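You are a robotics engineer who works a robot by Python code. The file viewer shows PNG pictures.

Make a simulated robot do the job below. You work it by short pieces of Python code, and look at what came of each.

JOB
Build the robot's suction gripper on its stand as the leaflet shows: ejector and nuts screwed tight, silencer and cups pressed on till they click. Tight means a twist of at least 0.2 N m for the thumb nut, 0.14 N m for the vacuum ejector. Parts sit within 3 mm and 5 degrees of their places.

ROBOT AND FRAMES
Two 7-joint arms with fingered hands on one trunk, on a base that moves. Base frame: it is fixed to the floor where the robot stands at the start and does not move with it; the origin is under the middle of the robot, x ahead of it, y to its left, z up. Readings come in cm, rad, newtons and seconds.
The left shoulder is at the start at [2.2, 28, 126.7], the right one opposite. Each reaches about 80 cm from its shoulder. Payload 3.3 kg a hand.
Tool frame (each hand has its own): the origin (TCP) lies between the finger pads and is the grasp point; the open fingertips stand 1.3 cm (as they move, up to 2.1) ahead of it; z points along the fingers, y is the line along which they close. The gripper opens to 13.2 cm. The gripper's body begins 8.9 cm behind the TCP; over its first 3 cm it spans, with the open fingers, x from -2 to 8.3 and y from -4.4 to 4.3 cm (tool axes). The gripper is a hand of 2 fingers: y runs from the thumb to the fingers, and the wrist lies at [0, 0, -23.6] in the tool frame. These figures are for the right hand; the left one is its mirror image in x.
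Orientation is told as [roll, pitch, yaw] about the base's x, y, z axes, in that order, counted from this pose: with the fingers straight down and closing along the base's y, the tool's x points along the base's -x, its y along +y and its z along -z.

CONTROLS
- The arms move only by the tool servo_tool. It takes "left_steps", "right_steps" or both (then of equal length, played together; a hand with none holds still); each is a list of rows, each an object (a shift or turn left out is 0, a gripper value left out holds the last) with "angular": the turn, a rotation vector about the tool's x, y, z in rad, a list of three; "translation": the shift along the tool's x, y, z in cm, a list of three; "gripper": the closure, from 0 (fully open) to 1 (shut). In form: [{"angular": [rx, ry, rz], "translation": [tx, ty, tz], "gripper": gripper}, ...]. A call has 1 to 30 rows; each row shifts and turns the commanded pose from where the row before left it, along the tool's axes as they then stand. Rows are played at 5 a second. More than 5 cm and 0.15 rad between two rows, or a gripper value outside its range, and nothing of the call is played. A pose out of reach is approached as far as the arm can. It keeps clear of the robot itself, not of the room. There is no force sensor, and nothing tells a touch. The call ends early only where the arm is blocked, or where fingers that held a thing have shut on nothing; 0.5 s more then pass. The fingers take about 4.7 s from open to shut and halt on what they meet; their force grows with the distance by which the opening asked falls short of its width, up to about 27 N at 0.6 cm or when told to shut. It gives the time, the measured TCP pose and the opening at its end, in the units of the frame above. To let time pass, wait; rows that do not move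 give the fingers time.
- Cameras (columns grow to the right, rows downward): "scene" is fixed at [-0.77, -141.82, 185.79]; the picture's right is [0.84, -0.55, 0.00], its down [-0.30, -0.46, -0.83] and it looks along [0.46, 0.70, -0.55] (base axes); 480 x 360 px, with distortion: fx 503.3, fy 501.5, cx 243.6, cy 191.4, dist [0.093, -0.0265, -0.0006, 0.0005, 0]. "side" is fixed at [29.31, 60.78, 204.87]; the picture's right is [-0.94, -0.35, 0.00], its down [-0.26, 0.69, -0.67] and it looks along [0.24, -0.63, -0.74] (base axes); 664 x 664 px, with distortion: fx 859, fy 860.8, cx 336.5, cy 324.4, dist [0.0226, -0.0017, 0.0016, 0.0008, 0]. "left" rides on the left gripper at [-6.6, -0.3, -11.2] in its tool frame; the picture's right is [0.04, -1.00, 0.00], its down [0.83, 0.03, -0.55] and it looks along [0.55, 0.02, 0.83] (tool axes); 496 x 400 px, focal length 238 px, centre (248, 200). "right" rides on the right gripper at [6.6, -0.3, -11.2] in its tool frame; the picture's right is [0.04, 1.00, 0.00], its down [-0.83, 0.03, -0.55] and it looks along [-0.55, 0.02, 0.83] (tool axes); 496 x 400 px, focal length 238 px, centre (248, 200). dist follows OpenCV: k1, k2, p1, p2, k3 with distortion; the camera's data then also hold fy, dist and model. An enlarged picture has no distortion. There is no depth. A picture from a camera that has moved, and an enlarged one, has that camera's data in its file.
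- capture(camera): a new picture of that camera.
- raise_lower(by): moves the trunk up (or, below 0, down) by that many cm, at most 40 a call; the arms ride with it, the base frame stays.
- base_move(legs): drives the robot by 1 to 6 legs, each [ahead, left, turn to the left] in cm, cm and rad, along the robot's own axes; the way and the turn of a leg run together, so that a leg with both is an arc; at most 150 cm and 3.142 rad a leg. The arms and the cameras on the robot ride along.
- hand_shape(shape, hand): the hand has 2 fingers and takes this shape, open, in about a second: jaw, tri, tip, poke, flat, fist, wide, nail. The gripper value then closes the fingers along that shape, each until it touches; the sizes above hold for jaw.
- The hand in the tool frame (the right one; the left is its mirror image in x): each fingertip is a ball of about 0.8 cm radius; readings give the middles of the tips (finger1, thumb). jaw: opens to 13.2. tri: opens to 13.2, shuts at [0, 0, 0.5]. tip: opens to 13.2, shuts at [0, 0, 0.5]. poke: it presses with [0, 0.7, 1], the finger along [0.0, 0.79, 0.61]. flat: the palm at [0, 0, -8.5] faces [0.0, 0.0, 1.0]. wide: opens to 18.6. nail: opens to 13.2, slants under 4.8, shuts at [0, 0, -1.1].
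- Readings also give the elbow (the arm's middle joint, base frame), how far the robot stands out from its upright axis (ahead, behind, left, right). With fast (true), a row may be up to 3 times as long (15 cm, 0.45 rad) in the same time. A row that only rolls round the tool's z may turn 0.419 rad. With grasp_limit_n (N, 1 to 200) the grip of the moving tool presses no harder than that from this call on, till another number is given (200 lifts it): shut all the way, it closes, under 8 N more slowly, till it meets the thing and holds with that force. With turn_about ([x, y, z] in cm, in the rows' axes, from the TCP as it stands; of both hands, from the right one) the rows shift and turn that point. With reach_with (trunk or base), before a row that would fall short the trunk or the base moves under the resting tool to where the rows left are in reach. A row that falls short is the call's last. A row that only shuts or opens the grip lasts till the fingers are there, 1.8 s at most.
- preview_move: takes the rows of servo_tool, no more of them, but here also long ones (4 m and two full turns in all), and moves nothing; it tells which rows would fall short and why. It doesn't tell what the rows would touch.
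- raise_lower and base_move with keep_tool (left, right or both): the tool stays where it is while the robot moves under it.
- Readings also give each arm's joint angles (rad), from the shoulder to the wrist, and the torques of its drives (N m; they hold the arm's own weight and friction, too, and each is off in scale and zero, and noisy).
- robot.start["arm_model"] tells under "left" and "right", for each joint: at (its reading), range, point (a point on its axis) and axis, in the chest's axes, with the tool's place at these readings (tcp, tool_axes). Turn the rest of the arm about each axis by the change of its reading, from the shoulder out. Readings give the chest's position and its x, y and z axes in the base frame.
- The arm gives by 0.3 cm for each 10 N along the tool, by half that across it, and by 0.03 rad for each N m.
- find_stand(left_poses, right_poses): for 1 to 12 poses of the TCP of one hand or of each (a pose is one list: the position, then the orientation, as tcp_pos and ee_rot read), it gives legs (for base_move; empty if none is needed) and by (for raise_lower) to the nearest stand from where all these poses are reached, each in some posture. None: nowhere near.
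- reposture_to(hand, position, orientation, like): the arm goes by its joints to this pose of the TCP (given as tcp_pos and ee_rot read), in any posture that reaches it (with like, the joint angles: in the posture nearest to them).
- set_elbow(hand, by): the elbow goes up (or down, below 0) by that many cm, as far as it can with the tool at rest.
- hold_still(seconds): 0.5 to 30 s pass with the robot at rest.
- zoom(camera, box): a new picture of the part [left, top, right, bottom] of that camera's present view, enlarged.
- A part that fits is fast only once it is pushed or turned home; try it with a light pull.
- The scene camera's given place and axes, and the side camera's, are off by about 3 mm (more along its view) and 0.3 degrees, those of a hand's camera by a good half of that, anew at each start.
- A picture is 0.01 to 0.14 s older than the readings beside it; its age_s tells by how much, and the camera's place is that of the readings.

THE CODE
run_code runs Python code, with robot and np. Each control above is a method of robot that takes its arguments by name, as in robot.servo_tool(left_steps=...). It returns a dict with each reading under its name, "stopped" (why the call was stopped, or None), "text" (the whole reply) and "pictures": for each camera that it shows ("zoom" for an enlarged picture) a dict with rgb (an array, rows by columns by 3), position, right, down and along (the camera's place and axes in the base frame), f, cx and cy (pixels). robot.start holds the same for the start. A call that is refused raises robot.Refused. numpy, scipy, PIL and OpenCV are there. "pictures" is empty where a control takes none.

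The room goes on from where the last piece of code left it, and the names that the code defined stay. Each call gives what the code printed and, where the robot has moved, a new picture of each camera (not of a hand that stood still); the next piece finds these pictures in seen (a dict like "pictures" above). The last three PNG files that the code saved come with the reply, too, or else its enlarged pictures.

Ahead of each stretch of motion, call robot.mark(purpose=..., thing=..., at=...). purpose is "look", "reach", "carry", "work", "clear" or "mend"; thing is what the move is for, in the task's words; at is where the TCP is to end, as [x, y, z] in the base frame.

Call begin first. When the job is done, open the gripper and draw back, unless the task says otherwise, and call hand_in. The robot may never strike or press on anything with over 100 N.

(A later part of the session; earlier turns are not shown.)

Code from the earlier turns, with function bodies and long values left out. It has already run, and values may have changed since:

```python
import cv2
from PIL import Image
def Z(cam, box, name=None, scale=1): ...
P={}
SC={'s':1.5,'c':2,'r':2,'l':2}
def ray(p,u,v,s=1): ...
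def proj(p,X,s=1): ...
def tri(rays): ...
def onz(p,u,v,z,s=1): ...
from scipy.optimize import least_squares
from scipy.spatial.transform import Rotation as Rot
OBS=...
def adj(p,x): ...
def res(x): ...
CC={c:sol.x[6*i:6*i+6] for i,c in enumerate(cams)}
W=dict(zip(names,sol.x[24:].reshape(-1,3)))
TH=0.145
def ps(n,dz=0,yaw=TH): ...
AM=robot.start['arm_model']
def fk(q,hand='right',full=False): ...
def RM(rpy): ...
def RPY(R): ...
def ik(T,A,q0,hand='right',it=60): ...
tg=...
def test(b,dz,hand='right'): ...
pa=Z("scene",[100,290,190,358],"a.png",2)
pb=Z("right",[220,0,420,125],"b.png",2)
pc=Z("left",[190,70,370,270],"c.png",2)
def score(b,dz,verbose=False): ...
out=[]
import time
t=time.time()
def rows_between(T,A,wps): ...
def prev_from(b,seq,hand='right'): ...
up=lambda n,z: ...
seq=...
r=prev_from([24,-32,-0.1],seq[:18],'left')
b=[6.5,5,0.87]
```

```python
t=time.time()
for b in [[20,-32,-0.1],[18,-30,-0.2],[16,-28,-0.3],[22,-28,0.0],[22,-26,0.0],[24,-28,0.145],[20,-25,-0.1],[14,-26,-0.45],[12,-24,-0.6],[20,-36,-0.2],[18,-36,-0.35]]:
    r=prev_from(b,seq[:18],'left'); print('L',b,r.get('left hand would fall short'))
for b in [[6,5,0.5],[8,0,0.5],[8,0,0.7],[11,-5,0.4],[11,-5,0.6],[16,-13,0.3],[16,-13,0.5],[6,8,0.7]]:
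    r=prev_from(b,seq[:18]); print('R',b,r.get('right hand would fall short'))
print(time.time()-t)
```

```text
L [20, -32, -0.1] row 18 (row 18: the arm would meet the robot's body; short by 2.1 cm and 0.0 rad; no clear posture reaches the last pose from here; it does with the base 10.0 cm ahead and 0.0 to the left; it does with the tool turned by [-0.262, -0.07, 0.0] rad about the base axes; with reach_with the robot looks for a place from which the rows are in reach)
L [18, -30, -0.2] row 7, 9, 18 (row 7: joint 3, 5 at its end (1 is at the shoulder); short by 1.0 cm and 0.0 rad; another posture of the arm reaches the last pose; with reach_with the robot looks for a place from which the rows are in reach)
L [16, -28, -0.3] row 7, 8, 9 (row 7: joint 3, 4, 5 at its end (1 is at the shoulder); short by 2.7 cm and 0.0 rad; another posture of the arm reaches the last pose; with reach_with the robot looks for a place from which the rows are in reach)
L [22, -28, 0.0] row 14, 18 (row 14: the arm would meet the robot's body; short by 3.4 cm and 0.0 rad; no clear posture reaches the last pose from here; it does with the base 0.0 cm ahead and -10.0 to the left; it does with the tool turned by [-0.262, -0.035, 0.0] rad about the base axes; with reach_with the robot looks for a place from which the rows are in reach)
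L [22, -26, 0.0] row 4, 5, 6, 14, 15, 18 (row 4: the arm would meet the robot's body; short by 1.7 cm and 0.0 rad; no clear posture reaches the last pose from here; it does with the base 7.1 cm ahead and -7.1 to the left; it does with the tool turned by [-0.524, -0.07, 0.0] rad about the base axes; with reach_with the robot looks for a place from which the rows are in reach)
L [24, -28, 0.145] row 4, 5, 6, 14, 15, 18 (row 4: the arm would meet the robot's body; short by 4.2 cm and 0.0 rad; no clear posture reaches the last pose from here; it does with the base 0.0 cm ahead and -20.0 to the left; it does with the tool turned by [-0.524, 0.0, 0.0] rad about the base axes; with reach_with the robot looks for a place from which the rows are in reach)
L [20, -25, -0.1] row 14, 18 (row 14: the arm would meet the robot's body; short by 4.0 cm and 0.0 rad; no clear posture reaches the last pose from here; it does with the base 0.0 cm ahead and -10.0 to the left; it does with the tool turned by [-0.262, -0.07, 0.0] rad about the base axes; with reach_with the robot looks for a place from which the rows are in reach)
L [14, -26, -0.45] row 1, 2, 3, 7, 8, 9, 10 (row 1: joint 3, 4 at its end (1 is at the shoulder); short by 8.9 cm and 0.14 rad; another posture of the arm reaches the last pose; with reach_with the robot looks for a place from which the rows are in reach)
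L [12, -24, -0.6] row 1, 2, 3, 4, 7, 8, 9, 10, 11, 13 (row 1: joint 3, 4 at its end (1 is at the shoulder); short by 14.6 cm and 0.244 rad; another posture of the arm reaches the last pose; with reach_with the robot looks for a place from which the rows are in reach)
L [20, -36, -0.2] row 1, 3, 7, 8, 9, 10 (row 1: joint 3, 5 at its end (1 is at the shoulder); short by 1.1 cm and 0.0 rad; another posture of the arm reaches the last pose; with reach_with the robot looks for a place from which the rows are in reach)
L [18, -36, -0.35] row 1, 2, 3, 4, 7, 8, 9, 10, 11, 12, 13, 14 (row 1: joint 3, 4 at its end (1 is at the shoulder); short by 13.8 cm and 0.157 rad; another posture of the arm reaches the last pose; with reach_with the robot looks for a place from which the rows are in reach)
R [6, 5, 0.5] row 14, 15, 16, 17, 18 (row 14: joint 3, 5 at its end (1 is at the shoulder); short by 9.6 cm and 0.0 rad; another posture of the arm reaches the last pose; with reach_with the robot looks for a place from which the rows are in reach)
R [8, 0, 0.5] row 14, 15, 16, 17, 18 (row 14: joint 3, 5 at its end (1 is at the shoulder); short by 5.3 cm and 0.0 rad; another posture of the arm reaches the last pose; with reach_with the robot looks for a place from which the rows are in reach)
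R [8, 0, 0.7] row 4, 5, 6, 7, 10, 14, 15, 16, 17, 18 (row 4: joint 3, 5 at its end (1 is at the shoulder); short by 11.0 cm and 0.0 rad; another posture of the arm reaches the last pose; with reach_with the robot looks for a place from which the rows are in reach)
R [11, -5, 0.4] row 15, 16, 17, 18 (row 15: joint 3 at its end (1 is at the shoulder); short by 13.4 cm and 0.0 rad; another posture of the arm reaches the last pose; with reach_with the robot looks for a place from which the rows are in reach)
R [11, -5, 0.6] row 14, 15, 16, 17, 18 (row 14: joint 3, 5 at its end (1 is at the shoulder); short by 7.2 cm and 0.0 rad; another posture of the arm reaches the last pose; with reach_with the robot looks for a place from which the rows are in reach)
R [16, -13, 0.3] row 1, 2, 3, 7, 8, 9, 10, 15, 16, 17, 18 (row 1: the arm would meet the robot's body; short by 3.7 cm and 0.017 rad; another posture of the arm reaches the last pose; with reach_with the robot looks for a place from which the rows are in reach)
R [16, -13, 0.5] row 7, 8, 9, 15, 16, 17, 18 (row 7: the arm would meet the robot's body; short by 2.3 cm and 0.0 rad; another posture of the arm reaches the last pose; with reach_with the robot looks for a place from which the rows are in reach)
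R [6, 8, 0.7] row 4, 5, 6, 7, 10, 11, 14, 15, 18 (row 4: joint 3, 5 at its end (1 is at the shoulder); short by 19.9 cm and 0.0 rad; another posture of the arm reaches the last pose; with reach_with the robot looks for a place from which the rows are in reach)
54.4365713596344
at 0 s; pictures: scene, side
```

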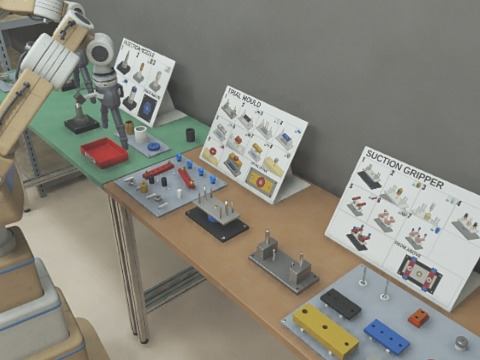

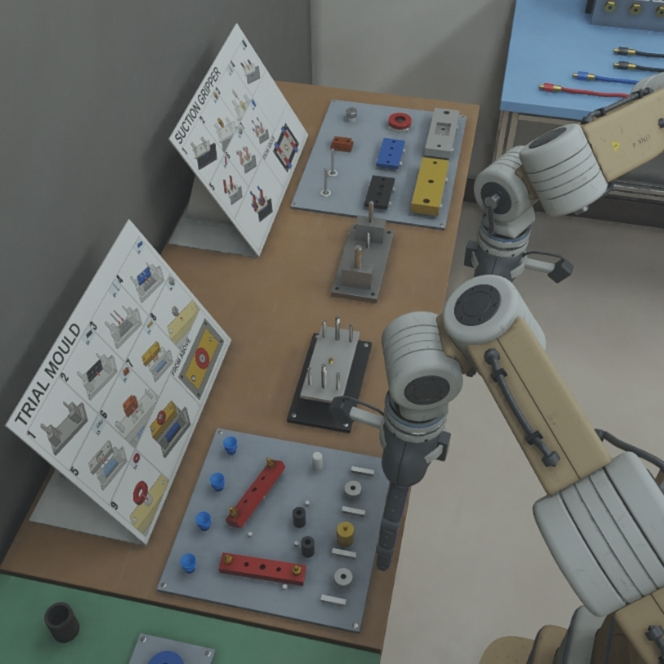

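```python
for z in (80,85,90,95): print(z,onz(pc,440,545,z,2),onz(pc,705,540,z,2),onz(pc,440,755,z,2))
for q4 in (0.04,0.3,0.5,0.8,2.3,2.5):
    q=np.array(AM['left']['at']);q[3]=q4;_,_,pts,_=fk(q,'left',True);print(q4,np.linalg.norm(pts[5]-pts[1]))
nB=np.cross(W['Bk2']-W['Bk1'],W['Bc']-W['Bk1']); nB/=np.linalg.norm(nB); nB*=np.sign(nB[2]); print('nB',nB, (W['Btm']+W['Btp'])/2-W['Bc'])
def prev2(b,seq,park=([62,-58,114],1.4),dz=0):
    Rb=Rot.from_euler('z',b[2]).as_matrix(); o=np.array([b[0],b[1],dz])
    f=lambda x,y:(Rb.T@(np.array(x)-o),Rb.T@(RM([0,0,y]) if np.isscalar(y) else y))
    L=rows_between(np.array(robot.start['left_tcp_pos']),RM(robot.start['left_ee_rot']),[f(*s) for s in seq])
    R=rows_between(np.array(robot.start['right_tcp_pos']),RM(robot.start['right_ee_rot']),[f(*park)]*len(seq))
    return robot.preview_move(left_steps=L,right_steps=R)
Y=np.pi+TH
seqL=[([55,-8,112],1.6)]+[(x,Y) for x,_ in seq[:18]]
for b in [[22,-28,0],[24,-28,0],[24,-31,0.0],[25,-28,0.1]]:
    r=prev2(b,seqL); print(b,r.get('left hand would fall short'),r.get('right hand would fall short'))
```

```text
80 [ 7.669  8.712 80.   ] [ 7.382 -9.412 80.   ] [-13.071   8.677  80.   ]
85 [11.198  9.024 85.   ] [10.938 -7.411 85.   ] [-7.609  8.992 85.   ]
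90 [14.728  9.336 90.   ] [14.495 -5.41  90.   ] [-2.147  9.307 90.   ]
95 [18.258  9.648 95.   ] [18.051 -3.409 95.   ] [ 3.316  9.623 95.   ]
0.04 50.843907515275134
0.3 51.035841370418886
0.5 50.62212264221734
0.8 49.09804695486092
2.3 27.60820181726169
2.5 23.586433536819396
nB [ 0.445 -0.079  0.892] [ 0.759 -0.132  1.417]
[22, -28, 0] row 15, 19 (row 15: the arm would meet the robot's body; short by 3.5 cm and 0.0 rad; no clear posture reaches the last pose from here; it does with the base 0.0 cm ahead and -10.0 to the left; it does with the tool turned by [-0.157, -0.209, 0.0] rad about the base axes; with reach_with the robot looks for a place from which the rows are in reach) None
[24, -28, 0] row 9, 10, 15, 19 (row 9: joint 3, 4 at its end (1 is at the shoulder); short by 11.7 cm and 0.0 rad; no clear posture reaches the last pose from here; it does with the base 0.0 cm ahead and -10.0 to the left; it does with the tool turned by [-0.157, -0.209, 0.0] rad about the base axes; with reach_with the robot looks for a place from which the rows are in reach) None
[24, -31, 0.0] row 15, 19 (row 15: the arm would meet the robot's body; short by 0.6 cm and 0.0 rad; no clear posture reaches the last pose from here; it does with the base 10.0 cm ahead and 0.0 to the left; it does with the tool turned by [-0.157, -0.209, 0.0] rad about the base axes; with reach_with the robot looks for a place from which the rows are in reach) None
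[25, -28, 0.1] row 5, 6, 7, 15, 16, 19 (row 5: the arm would meet the robot's body; short by 2.2 cm and 0.0 rad; no clear posture reaches the last pose from here; it does with the base 7.1 cm ahead and -7.1 to the left; it does with the tool turned by [-0.349, -0.384, 0.0] rad about the base axes; with reach_with the robot looks for a place from which the rows are in reach) None
at 0 s; pictures: scene, side
```

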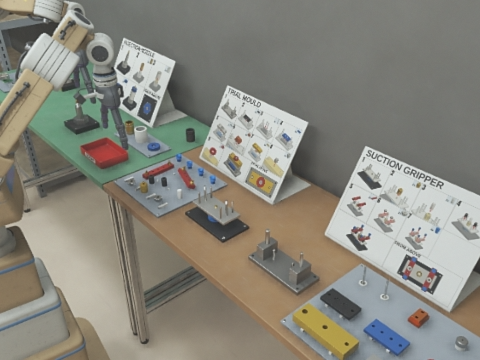

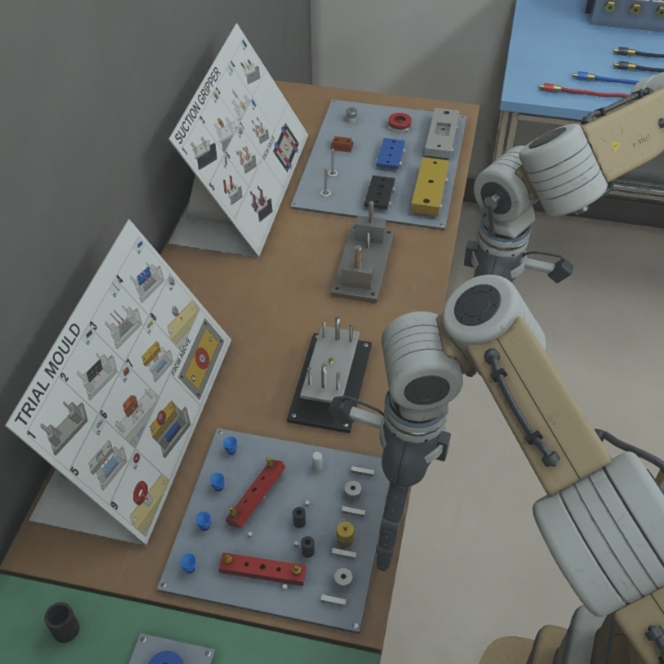

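```python
sA=[([56,-8,110],1.6),([52,0,98],Y),(up('ej',94),Y),(tg['ej'],Y),(up('ej',94),Y),([56,-10,103],Y),([62,-21,103],Y),([56,-5,101],Y),(up('nutB',93),Y),(tg['nutB'],Y),(up('nutB',93),Y),([56,-5,101],Y),([62,-21,103],Y),([56,-12,101],Y),(up('nutA',93),Y),(tg['nutA'],Y),(up('nutA',93),Y),([56,-12,101],Y),(up('cup4',96),Y),(tg['cup4'],Y),(up('cup1',96),Y),(tg['cup1'],Y),(tg['Rfh'],Y),(tg['Rf'],Y),(tg['Rn'],Y)]
for b in [[24.5,-34,0],[24,-34,0],[25.5,-34,0.04]]:
    r=prev2(b,sA,([64,-57,108],1.6)); print(b,r.get('left hand would fall short'),r.get('right hand would fall short'))
sB=[([56,-8,110],1.6),(up('brass',103),Y),(tg['brass'],Y),(tg['brass'],3.7),(tg['brass'],4.0),(tg['brass'],4.3),(tg['brass'],2),(tg['brass'],0),(tg['brass'],-0.8),(tg['brass'],-1.1),(tg['brass'],-1.4),(tg['brass'],-1.7),(tg['brass'],-2.0)]
r=prev2([24.5,-34,0],sB,([64,-57,108],1.6)); print(r.get('left hand would fall short'))
```

```text
[24.5, -34, 0] row 23, 24 (row 23: the arm would meet the robot's body; short by 1.1 cm and 0.0 rad; another posture of the arm reaches the last pose; with reach_with the robot looks for a place from which the rows are in reach) None
[24, -34, 0] row 23, 24 (row 23: the arm would meet the robot's body; short by 1.7 cm and 0.0 rad; another posture of the arm reaches the last pose; with reach_with the robot looks for a place from which the rows are in reach) None
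[25.5, -34, 0.04] row 23, 24 (row 23: the arm would meet the robot's body; short by 2.5 cm and 0.0 rad; another posture of the arm reaches the last pose; with reach_with the robot looks for a place from which the rows are in reach) None
row 13 (row 13: joint 3, 7 at its end (1 is at the shoulder); short by 0.1 cm and 0.244 rad; another posture of the arm reaches the last pose; with reach_with the robot looks for a place from which the rows are in reach)
at 0 s; pictures: scene, side
```

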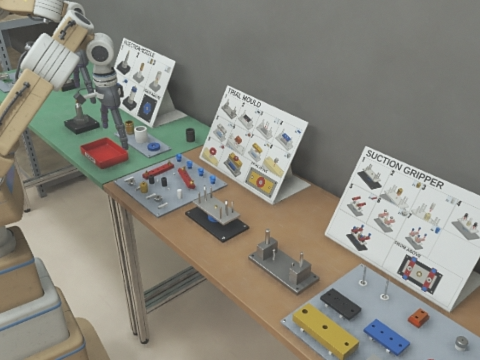

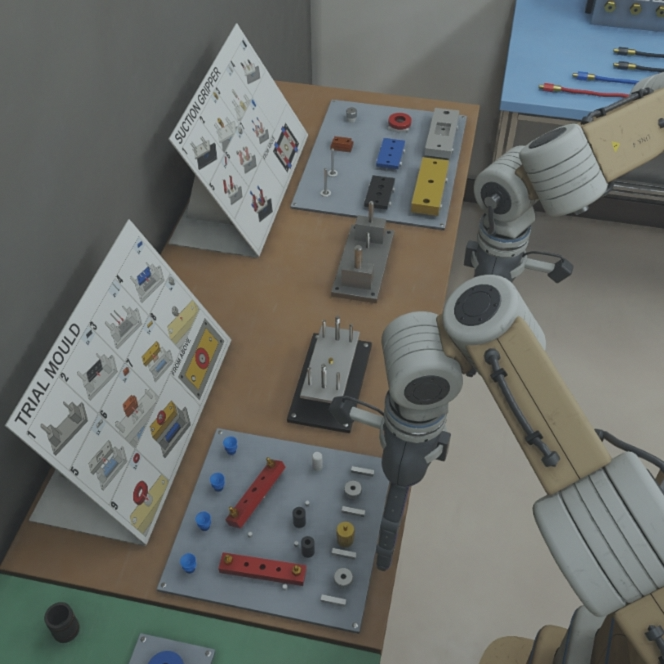

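```python
robot.mark(purpose="reach",thing="vacuum ejector",at=[49.9,1.1,89.9])
r=robot.base_move(legs=[[24.5,-34,0]]); print(r['text']); LAST=r
```

```text
clock: 3.0
left_tcp_pos: [63.41, -22.3, 122.57]
left_ee_rot: [0.003, 0.004, 0.0]
left_finger_gap: 13.2
left_shape: jaw
left_fingertips: [[-0.03, 7.43, 0.52], [-0.04, -7.43, 0.47]]
left_joint angles: [2.525, -0.01, -2.138, 1.3, -1.381, 1.047, -2.016]
left_joint torques: [11.83, 3.34, 2.81, -4.4, -0.02, -0.17, -0.1]
left_elbow: [44.69, -9.52, 149.5]
right_tcp_pos: [61.46, -51.98, 120.79]
right_ee_rot: [0.002, 0.003, 0.001]
right_finger_gap: 13.17
right_shape: jaw
right_fingertips: [[-0.11, 7.37, 0.46], [0.01, -7.37, 0.48]]
right_joint angles: [2.475, 0.237, -1.97, 1.564, -1.463, 0.859, 1.194]
right_joint torques: [10.5, 0.96, 4.32, -4.4, 0.0, 0.06, 0.09]
right_elbow: [45.65, -67.02, 148.34]
trunk travel left (down, up): [-54.8, 21.3]
robot x, y, heading: [24.1, -34.51, 0.0]
stands out: [48.3, 31.0, 34.2, 39.2]
chest position: [24.95, -34.84, 126.58]
chest axes: [[0.9999, 0.0021, -0.0147], [-0.0021, 1.0, 0.0008], [0.0147, -0.0008, 0.9999]]
at 3 s; pictures: scene, right, left, side
```

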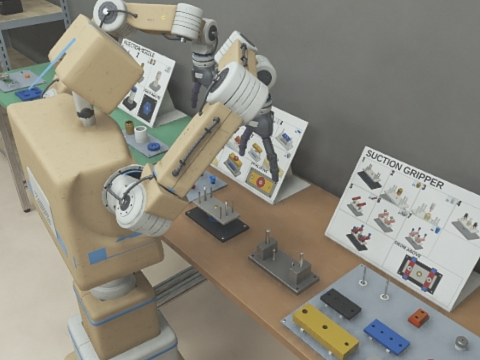

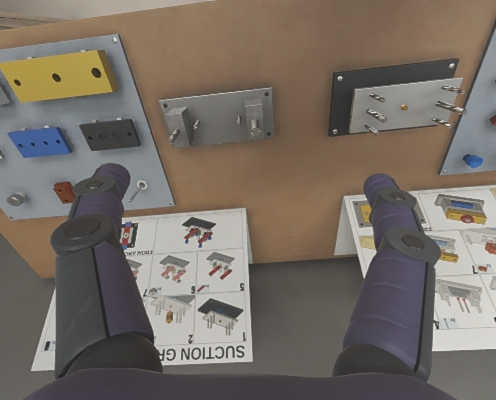

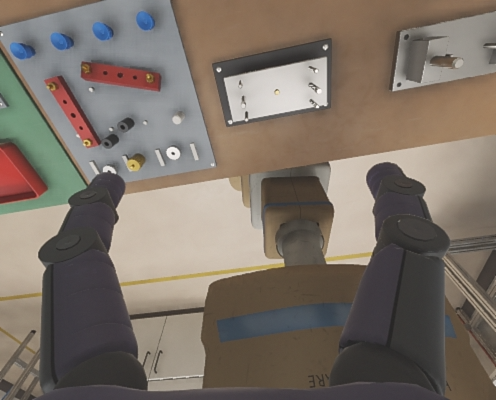

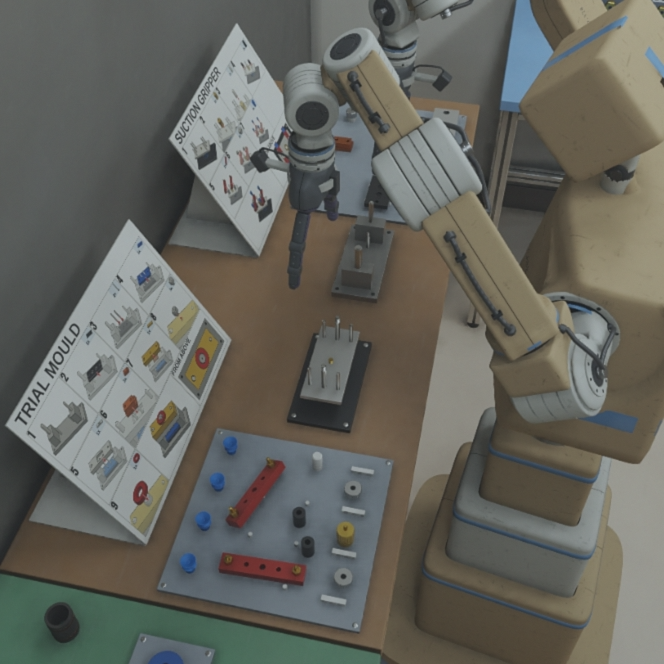

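```python
POSE={k:0 for k in P}; pose_id=1
def ZZ(key,box,name,cam=None):
    cam={'s':'side','c':'scene','r':'right','l':'left'}[key[0]]
    P[key]=Z(cam,[int(round(v)) for v in box],name,SC[key[0]]); POSE[key]=pose_id; return P[key]
ZZ('l3',[208,28,338,133],'a.png'); ZZ('l4',[0,0,220,178],'b.png'); ZZ('r3',[325,45,467,159],'c.png')
for k in ('l3','r3'): print({a:b for a,b in P[k].items() if a!='rgb'})
```

```text
{'position': array([ 69.97, -22.53, 133.7 ]), 'right': array([-0.041, -0.999, -0.001]), 'down': array([-0.832,  0.034,  0.554]), 'along': array([-0.554,  0.024, -0.832]), 'f': 908.3, 'cx': 152.8, 'cy': 655.2, 'age_s': 0.104}
{'position': array([ 55.03, -52.33, 132.  ]), 'right': array([-0.043,  0.999,  0.001]), 'down': array([0.834, 0.036, 0.551]), 'along': array([ 0.55 ,  0.025, -0.835]), 'f': 832.8, 'cx': -269.0, 'cy': 542.3, 'age_s': 0.115}
at 3 s; pictures: a.png, b.png, c.png
```

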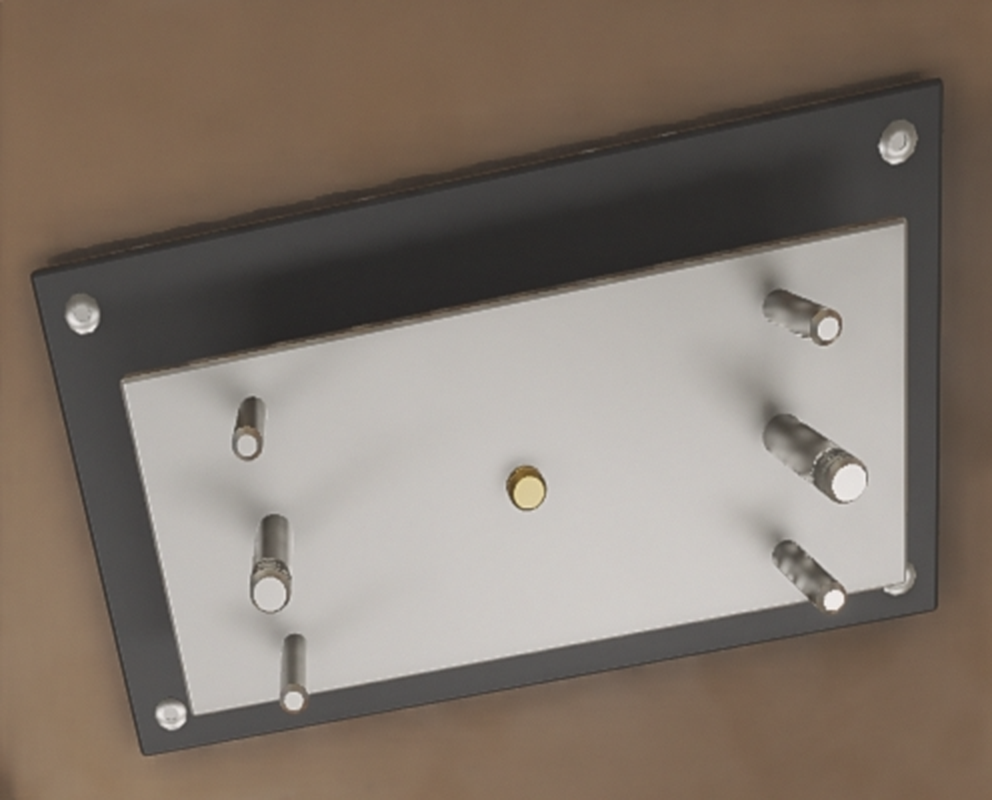

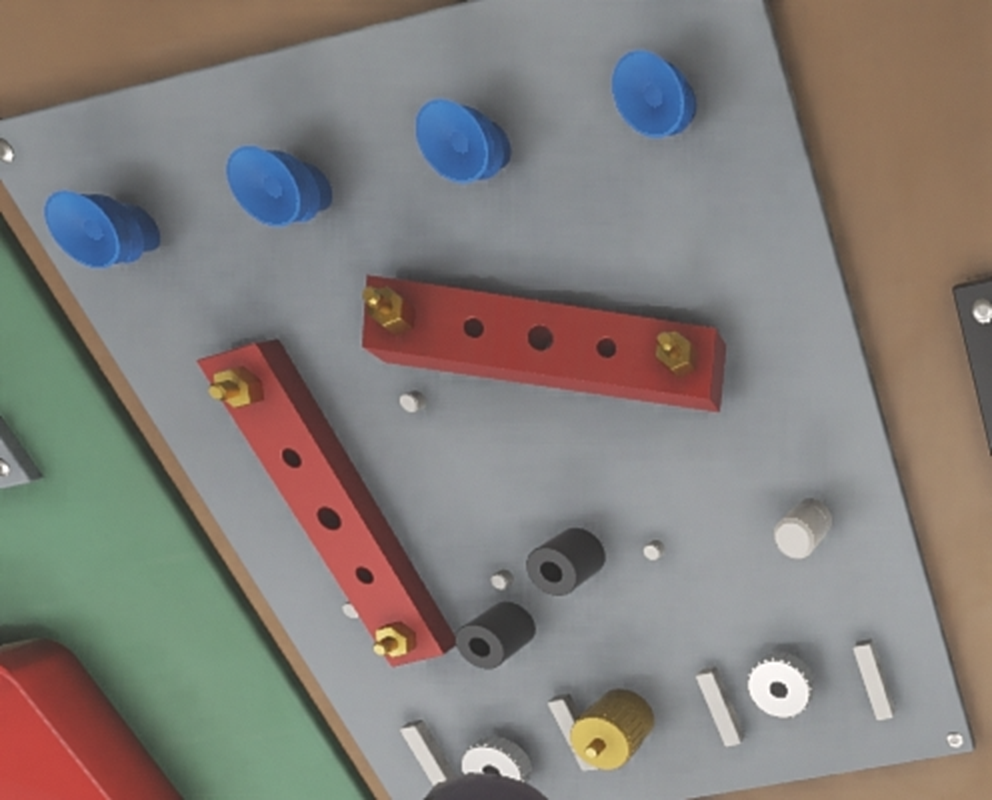

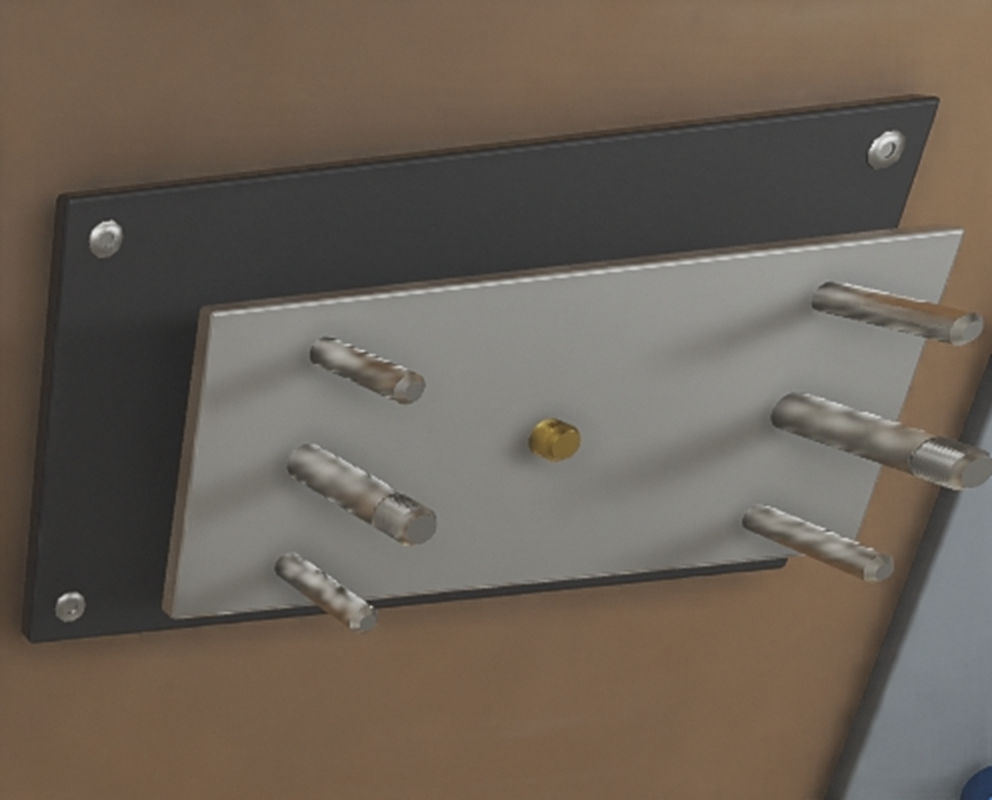

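```python
def add(key,**kw):
    for n,uv in kw.items(): OBS.setdefault(n,{})[key]=uv
add('l3',studL=(269,593),studR=(847,482),pinLn=(293.5,700),pinLf=(247,445),pinRn=(834,600),pinRf=(827,328),brass=(528,491),plLf=(123,382),plRf=(904,222),plLn=(194,715),plRn=(905,582),bsLf=(82,314),bsLn=(170,716),bsRf=(899,142))
add('l4',cup1=(649,94),cup2=(454,141),cup3=(265,186),cup4=(83,229),Bp=(473,327),Bc=(540,338),Bm=(606,348),Af=(291,457),Ac=(329,518),An=(364,575),peg3=(408,402),peg2=(499,581),peg1=(652,551),spA=(551,571),spB=(480,646),sil=(793,539),nutA=(778,689),ejtip=(591,752),tsNR=(954,740),Atn=(380,649),Atf=(215,391),Btp=(370,295),Btm=(669,351),Bk1=(709,397),Bk2=(362,346),Bk3=(720,411))
add('r3',studL=(977,472),studR=(421,527),pinLn=(971,330),pinLf=(881,569),pinRn=(413,390),pinRf=(366,620),brass=(564,443),plRn=(212,314),plLn=(962,231),plRf=(174,617),bsRn=(106,240),bsLn=(889,150),bsRf=(71,609))
def adjc(p,x,n=None):
    C=np.array([p['right'],p['down'],p['along']]).T
    U,_,Vt=np.linalg.svd(C); C=U@Vt
    pos=np.array(p['position'])+C@x[:3]; C=C@Rot.from_rotvec(x[3:]).as_matrix()
    if n is not None:
        piv=pos+C[:,2]*13; R=Rot.from_rotvec(n[3:]).as_matrix(); pos=piv+R@(pos-piv)+n[:3]; C=R@C
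    q=dict(p); q.update(position=pos,right=C[:,0],down=C[:,1],along=C[:,2]); return q
LEVEL=[['studL','studR'],['pinLn','pinLf','pinRn','pinRf'],['bsRn','bsLf','bsLn','bsRf'],['nutA','nutB'],['spA','spB'],['tsNL','tsNR','tsFR'],['cup1','cup2','cup3','cup4'],['peg1','peg2','peg3'],['Ac','Af','An'],['Atf','Atn']]
def bundle(verbose=True):
    global CC,W,NZ
    names=[n for n in OBS if len(OBS[n])>1]; keys=sorted({k for n in names for k in OBS[n]})
    pz=sorted({(k[0],POSE[k]) for k in keys if k[0] in 'rl'})
    X0=np.array([W[n] if n in W else tri([ray(P[k],*uv,SC[k[0]]) for k,uv in OBS[n].items()])[0] for n in names])
    idx={k:([i for i,n in enumerate(names) if k in OBS[n]],np.array([OBS[n][k] for n in names if k in OBS[n]],float)) for k in keys}
    n0=24+6*len(pz)
    def unpack(x): return {c:x[6*i:6*i+6] for i,c in enumerate('scrl')},{z:x[24+6*i:30+6*i] for i,z in enumerate(pz)},x[n0:].reshape(-1,3)
    def res(x,det=False):
        C,N,X=unpack(x); out=[]; D={}
        for k in keys:
            e=proj(adjc(P[k],C[k[0]],N.get((k[0],POSE[k]))),X[idx[k][0]],SC[k[0]])-idx[k][1]; D[k]=e; out.append(e.ravel()/1.0)
        if det: return D
        for c in 'scrl':
            f=1 if c in 'sc' else 0.55
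            out+=[C[c][:3]/(0.25*f),C[c][3:]/(np.radians(0.25)*f)]
        for z in pz: out+=[N[z][:3]/(np.array([.3,.3,.06]) if z[1]==0 else 0.06),N[z][3:]/0.002]
        for g in LEVEL:
            z=np.array([X[names.index(n),2] for n in g]); out.append((z-z.mean())/0.015)
        return np.concatenate(out)
    sol=least_squares(res,np.r_[np.zeros(n0),X0.ravel()],loss='soft_l1',f_scale=2,x_scale='jac')
    CC,NZ,X=unpack(sol.x); Wo=W; W=dict(zip(names,X)); D=res(sol.x,True)
    for c in 'scrl': print(c,CC[c][:3],np.degrees(CC[c][3:]))
    for z in pz: print(z,NZ[z][:3],NZ[z][3:]*1000)
    print({k:round(float(np.sqrt((D[k]**2).mean())),2) for k in keys})
    for n in (names if verbose is True else verbose): print(n,W[n])
bundle()
def Q(k): return adjc(P[k],CC[k[0]],NZ.get((k[0],POSE[k])))
```

```text
s [ 0.007 -0.104 -0.247] [0.077 0.105 0.085]
c [-0.001  0.11   0.046] [-0.23  -0.17  -0.036]
r [0.102 0.145 0.001] [-0.147 -0.212  0.06 ]
l [0.131 0.013 0.156] [ 0.05   0.075 -0.115]
('l', 0) [ 0.145 -0.069 -0.015] [ 0.286 -0.002 -1.348]
('l', 1) [-0.023 -0.019 -0.006] [-0.05  -0.647  3.544]
('r', 0) [ 0.073 -0.004 -0.009] [-0.725 -0.868 -1.729]
('r', 1) [0.017 0.019 0.023] [-0.769 -0.438 -0.277]
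{'c1': 0.38, 'c2': 0.48, 'c3': 0.69, 'l1': 0.14, 'l2': 0.15, 'l3': 0.69, 'l4': 1.55, 'r1': 0.9, 'r2': 0.79, 'r3': 0.71, 's1': 0.22, 's2': 0.42, 's3': 0.47, 's4': 0.41, 's5': 0.73}
studL [ 62.172 -21.663  97.461]
studR [ 63.718 -32.341  97.461]
pinLn [ 59.794 -22.009  96.047]
pinLf [ 64.538 -21.324  96.039]
pinRn [ 61.355 -32.704  96.044]
pinRf [ 66.096 -32.003  96.035]
brass [ 62.949 -27.002  92.63 ]
plRn [ 60.708 -35.371  91.693]
plLf [ 65.217 -18.63   91.704]
plLn [ 58.406 -19.649  91.74 ]
plRf [ 67.498 -34.35   91.734]
bsRn [ 59.793 -36.559  87.327]
bsLf [ 66.11  -17.447  87.332]
bsLn [ 57.188 -18.746  87.342]
nutA [51.709 -6.937 88.594]
nutB [48.089  7.353 88.594]
ejtip [50.104  0.994 91.008]
sil [58.668 -9.482 90.345]
spA [57.663  0.729 89.996]
spB [54.633  4.798 89.994]
tsNL [44.314 12.885 87.076]
tsNR [ 48.256 -14.197  87.073]
tsFR [ 76.361 -10.118  87.07 ]
cup1 [72.931 -7.371 89.591]
cup2 [71.915 -0.46  89.587]
cup3 [70.902  6.463 89.589]
cup4 [69.896 13.388 89.581]
Ac [59.698  9.987 88.38 ]
Af [62.057 10.459 88.384]
An [57.337  9.536 88.384]
Atf [64.708 10.969 89.995]
Atn [54.687  9.017 90.001]
Bc [65.948 -1.098 88.871]
Bm [65.523 -3.449 88.882]
Bp [66.365  1.269 88.868]
Btm [65.794 -6.256 90.288]
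Btp [67.605  3.78  90.281]
Bk1 [63.77  -7.078 89.422]
Bk2 [65.924  5.242 89.455]
Bk3 [63.107 -6.963 88.262]
Bk4 [65.281  5.383 88.272]
peg1 [57.665 -2.538 87.634]
peg2 [56.669  4.391 87.632]
peg3 [63.782  5.407 87.641]
bsRf [ 68.728 -35.257  87.337]
at 3 s; pictures: none, as the robot has not moved
```

```python
def circ(c,r,A=np.eye(3),n=48):
    t=np.linspace(0,2*np.pi,n,endpoint=False); return np.array(c)+r*(np.outer(np.cos(t),A[:,0])+np.outer(np.sin(t),A[:,1]))
def over(p,curves,name=None,s=2,crop=None,size=None):
    im=cv2.resize(np.ascontiguousarray(p['rgb']),None,fx=s,fy=s,interpolation=cv2.INTER_CUBIC)
    cols=[(255,0,255),(0,255,0),(255,60,0),(0,255,255)]
    for i,c in enumerate(curves):
        for uv in proj(p,np.atleast_2d(c),s):
            if np.abs(uv).max()<1e4: cv2.circle(im,(int(round((uv[0]-.5)*16)),int(round((uv[1]-.5)*16))),16,cols[i%4],-1,cv2.LINE_AA,4)
    if crop is not None:
        u,v=proj(p,crop,s).astype(int); w,h=size; im=np.array(Image.fromarray(im).crop((u-w//2,v-h//2,u+w//2,v+h//2)))
    if name: Image.fromarray(im).save(name)
    return im
def rev(top,prof,A=np.eye(3)): return [circ(np.array(top)+A[:,2]*z,r,A) for r,z in prof]
PROF={'ej':[(0.2,0),(0.3,-0.8),(1.3,-0.8),(1.3,-3.2),(1.25,-4.0)],'sil':[(0.65,0),(0.8,-0.15),(0.8,-2.5),(0.8,-3.2)],'sp':[(0.45,0),(1.0,-0.05),(1.0,-3.0)],'nut':[(0.425,0),(1.33,0),(1.35,-1.2),(0.8,-1.6)],'cup':[(1.15,0),(1.05,-0.8),(1.05,-1.35),(0.72,-2.5)]}
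for nm,k,s in (('a.png','c1',4),('b.png','s1',2.2)):
    ims=[over(Q(k),rev(W[n],PROF[t]),None,s,W[n]-[0,0,1.6],(300,380)) for n,t in (('ejtip','ej'),('sil','sil'),('spA','sp'),('nutA','nut'))]
    k2={'c1':'c2','s1':'s3'}[k]; ims.append(over(Q(k2),rev(W['cup1'],PROF['cup']),None,s,W['cup1']-[0,0,1.3],(300,380)))
    Image.fromarray(np.hstack(ims)).save(nm)
def standcurves():
    c=rev(W['brass'],[(0.28,0),(0.4,-0.9)])
    for n in ('studL','studR'): c+=rev(W[n],[(0.28,0),(0.4,-1.3),(0.4,-5.73)])
    for n in ('pinLn','pinLf','pinRn','pinRf'): c+=rev(W[n],[(0.17,0),(0.3,-4.3)])
    return c
over(Q('c3'),standcurves(),'c.png',4,W['brass']+[0,0,2],(1000,860));
```

```text
at 3 s; pictures: a.png, b.png, c.png
```

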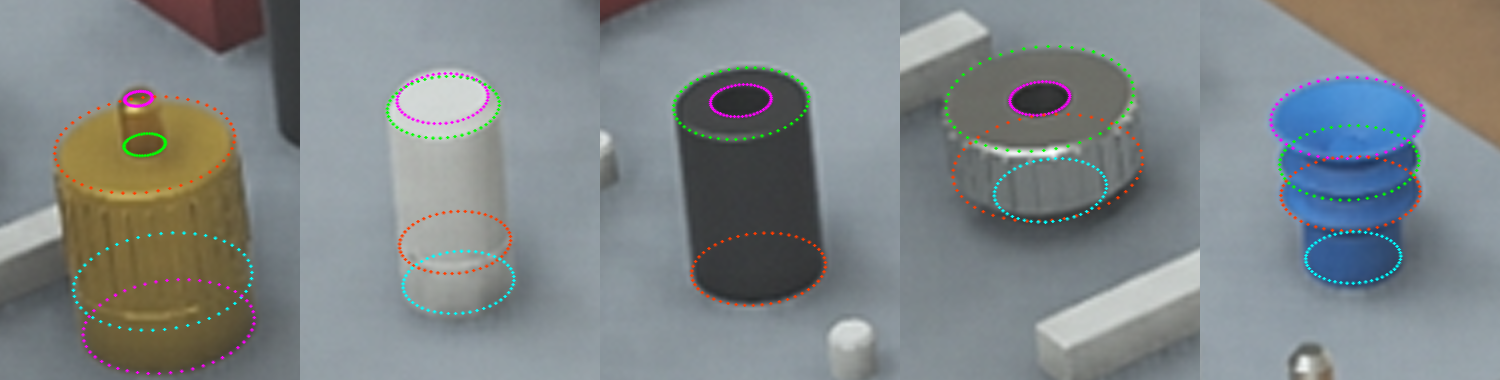

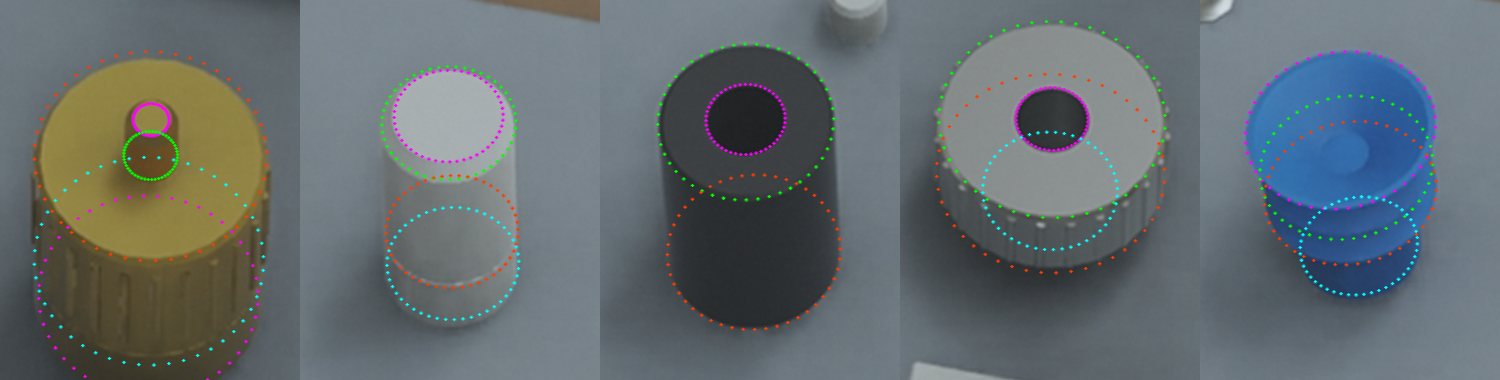

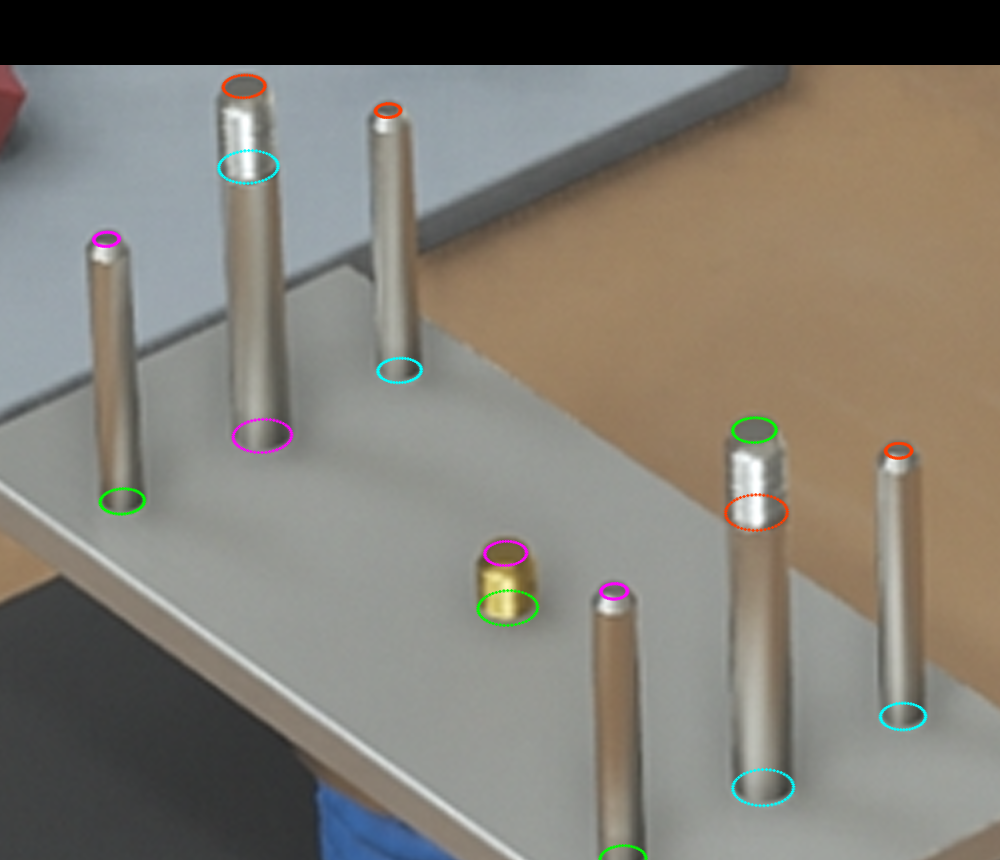

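```python
from scipy.interpolate import BSpline
CMD={h:[np.array(LAST[h+'_tcp_pos'],float),RM([0.001,0.002,0.0])] for h in('left','right')}
YAW={'left':0.0,'right':0.0}; LOG=[]
def curve(pts):
    pts=np.array(pts,float); k=min(2,len(pts)-1); n=len(pts)
    t=np.r_[np.zeros(k),np.linspace(0,1,n-k+1),np.ones(k)]
    c=BSpline(t,pts,k)(np.linspace(0,1,400)); s=np.r_[0,np.cumsum(np.linalg.norm(np.diff(c,axis=0),axis=1))]
    return c,s
def plan(via,yaw=None,tilt=(0,0,0),g=None,v=3.0,n=None,hand='left',wmax=0.145,ramp=3,rot_span=(0,1)):
    T,A=CMD[hand]; y0=YAW[hand]; y1=y0 if yaw is None else yaw
    t0=Rot.from_matrix(A@RM([0,0,y0]).T).as_rotvec(); t1=np.array(tilt,float)
    c,s=curve([T]+list(via)); L=s[-1]
    for m in range(n or 1,200):
        w=np.minimum(1,np.minimum(np.arange(1,m+1),np.arange(m,0,-1))/(ramp+0.0)); u=np.cumsum(w)/w.sum()
        ur=np.clip((np.arange(1,m+1)/m-rot_span[0])/(rot_span[1]-rot_span[0]),0,1)
        wps=[(np.array([np.interp(a*L,s,c[:,i]) for i in range(3)]),Rot.from_rotvec(t0+(t1-t0)*b).as_matrix()@RM([0,0,y0+(y1-y0)*b])) for a,b in zip(u,ur)]
        rows=rows_between(T,A,wps)
        if max(np.linalg.norm(r['translation']) for r in rows)<=v+1e-9 and max(np.linalg.norm(r['angular']) for r in rows)<=wmax: break
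    if g is not None:
        for r in rows: r['gripper']=float(g)
    return rows,wps[-1],y1
def rep(r,tag=''):
    T=np.array(r['left_tcp_pos']); A=RM(r['left_ee_rot'])
    print(tag,'t',r['clock'],'tcp',T,'d',T-CMD['left'][0],'drot',np.round(Rot.from_matrix(A@CMD['left'][1].T).as_rotvec()*1000),'yaw %.2f'%YAW['left'],'gap',r['left_finger_gap'],'tq',r['left_joint torques'],('STOP '+str(r['stopped'])) if r['stopped'] else '')
def play(rows,end=None,yaw=None,tag='',quiet=False,**kw):
    global LAST,pose_id
    for i in range(0,len(rows),30):
        r=robot.servo_tool(left_steps=rows[i:i+30],**kw)
        if r['stopped']: break
    if end is not None: CMD['left']=[end[0],end[1]]
    if yaw is not None: YAW['left']=yaw
    LAST=r; pose_id+=1; LOG.append((pose_id,CMD['left'][0].copy(),CMD['left'][1].copy(),{k:v for k,v in r.items() if k!='pictures'}))
    if not quiet or r['stopped']: rep(r,tag)
    if r['stopped']: print(r['text']); raise RuntimeError('stopped')
    return r
def go(via,yaw=None,tilt=(0,0,0),g=None,v=3.0,n=None,check=True,ramp=3,rot_span=(0,1),tag='',**kw):
    rows,end,y=plan(via,yaw,tilt,g,v,n,ramp=ramp,rot_span=rot_span)
    if check:
        pv=robot.preview_move(left_steps=rows[:30])
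        if pv.get('left hand would fall short'): raise RuntimeError(pv['text'])
    return play(rows,end,y,tag,**kw)
ej=W['ejtip']
L,eL,yL=plan([[58,-6,108],[ej[0]+0.5,ej[1],99],[ej[0],ej[1],94.5]],Y,g=0.67)
Rr,eR,yR=plan([[60.5,-54,121.5]],1.45,n=len(L),hand='right')
pv=robot.preview_move(left_steps=L,right_steps=Rr); print(len(L),pv['text'])
if 'fall short' not in pv['text']:
    robot.mark(purpose="reach",thing="vacuum ejector",at=[float(ej[0]),float(ej[1]),89.9])
    r=play(L,eL,yL,right_steps=Rr); CMD['right']=list(eR); YAW['right']=yR; print(r['text'])
```

```text
23 every row is in reach
left fingertips at the last pose, as now bent (base frame): [[50.9, -6.2, 94.1], [48.8, 8.5, 94.1]]
right fingertips at the last pose, as now bent (base frame): [[53.0, -53.0, 121.0], [67.7, -54.8, 121.1]]
 t 8.8 tcp [49.74  1.03 94.59] d [-0.364  0.036  0.09 ] drot [5. 2. 1.] yaw 3.29 gap 4.38 tq [8.64, -3.68, 4.27, -0.75, 0.01, -0.01, -0.18] 
clock: 8.8
left_tcp_pos: [49.74, 1.03, 94.59]
left_ee_rot: [-0.005, -0.001, -2.996]
left_finger_gap: 4.38
left_shape: jaw
left_fingertips: [[-0.01, 3.04, 0.53], [-0.06, -3.01, 0.42]]
left_joint angles: [2.044, 1.068, -2.255, 2.4, -1.23, -0.052, 1.393]
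left_joint torques: [8.64, -3.68, 4.27, -0.75, 0.01, -0.01, -0.18]
left_elbow: [41.61, 17.69, 132.26]
right_tcp_pos: [60.34, -53.91, 121.52]
right_ee_rot: [0.002, 0.003, 1.448]
right_finger_gap: 13.17
right_shape: jaw
right_fingertips: [[-0.11, 7.37, 0.46], [0.01, -7.37, 0.48]]
right_joint angles: [2.674, 0.251, -2.244, 1.714, -1.126, 0.986, -0.127]
right_joint torques: [9.09, -0.24, 3.29, -5.35, 0.02, 0.07, 0.01]
right_elbow: [41.16, -67.62, 151.25]
left joints allow a turn about the tool's z of: [4.363, -1.571]
right joints allow a turn about the tool's z of: [3.142, -2.967]
trunk travel left (down, up): [-54.8, 21.3]
robot x, y, heading: [24.08, -34.49, 0.0]
stands out: [44.4, 31.1, 59.5, 39.7]
chest position: [24.78, -34.49, 126.75]
chest axes: [[0.9999, 0.0021, -0.0135], [-0.0022, 1.0, -0.001], [0.0135, 0.001, 0.9999]]
at 9 s; pictures: scene, right, left, side
```

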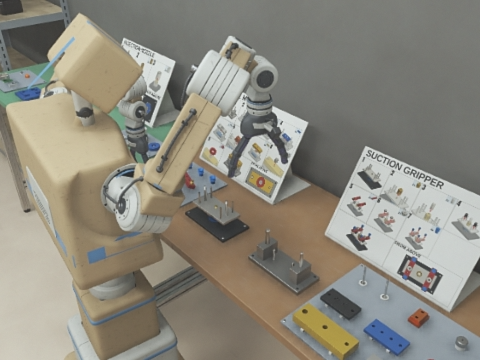

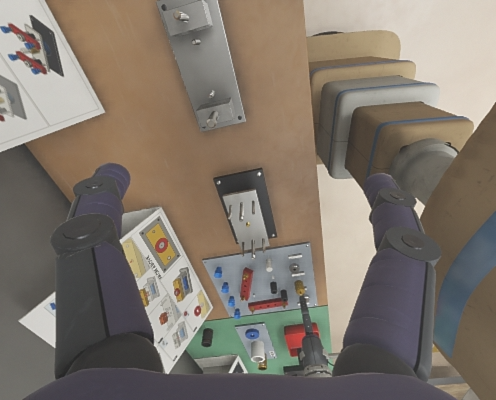

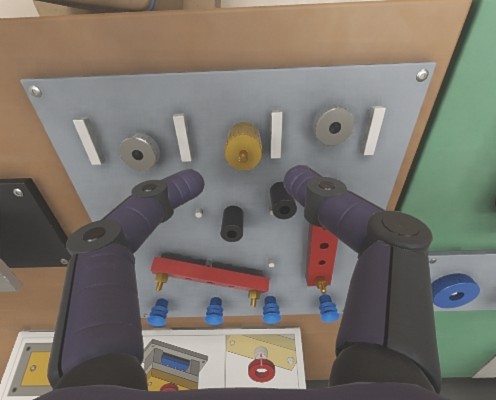

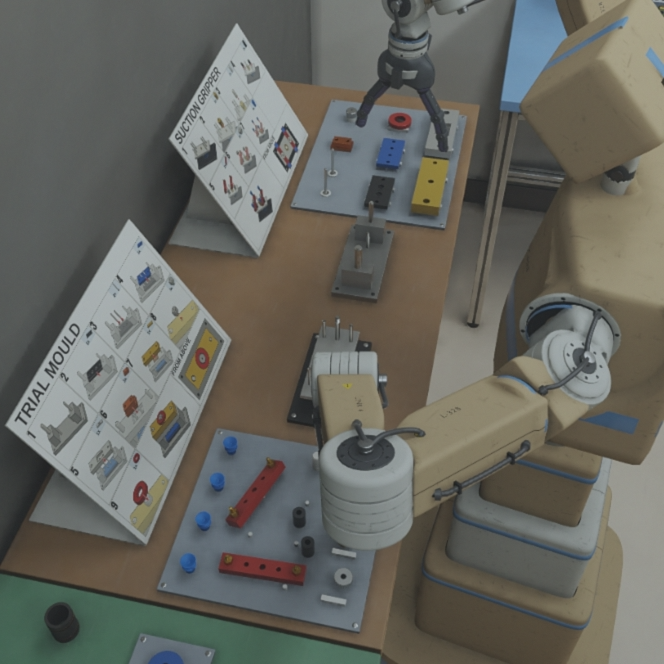

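```python
ZZ('l5',[105,70,385,296],'a.png'); ZZ('l6',[130,180,360,365],'b.png'); ZZ('r4',[205,160,315,270],'c.png')
def tipsW(r=None):
    r=r or LAST; T=np.array(r['left_tcp_pos']); A=RM(r['left_ee_rot']); return [T+A@np.array(t) for t in r['left_fingertips']]
def ball(p,c,r=0.8):
    d=np.array(c)-p['position']; d/=np.linalg.norm(d); a=np.cross(d,[0.3,0.2,1]); a/=np.linalg.norm(a)
    return circ(c,r,np.array([a,np.cross(d,a),d]).T)
q=Q('l5')
over(q,[ball(q,t) for t in tipsW()]+[W[n] for n in W],'a.png');
for n in ('nutA','nutB','ejtip','spA','spB','peg1','peg3'): print(n,proj(q,W[n],2))
```

```text
nutA [120.834 315.011]
nutB [810.072 219.562]
ejtip [489.17  329.722]
spA [450.223 589.961]
spB [635.019 505.985]
peg1 [333.566 520.828]
peg3 [589.182 695.407]
at 9 s; pictures: b.png, c.png, a.png
```

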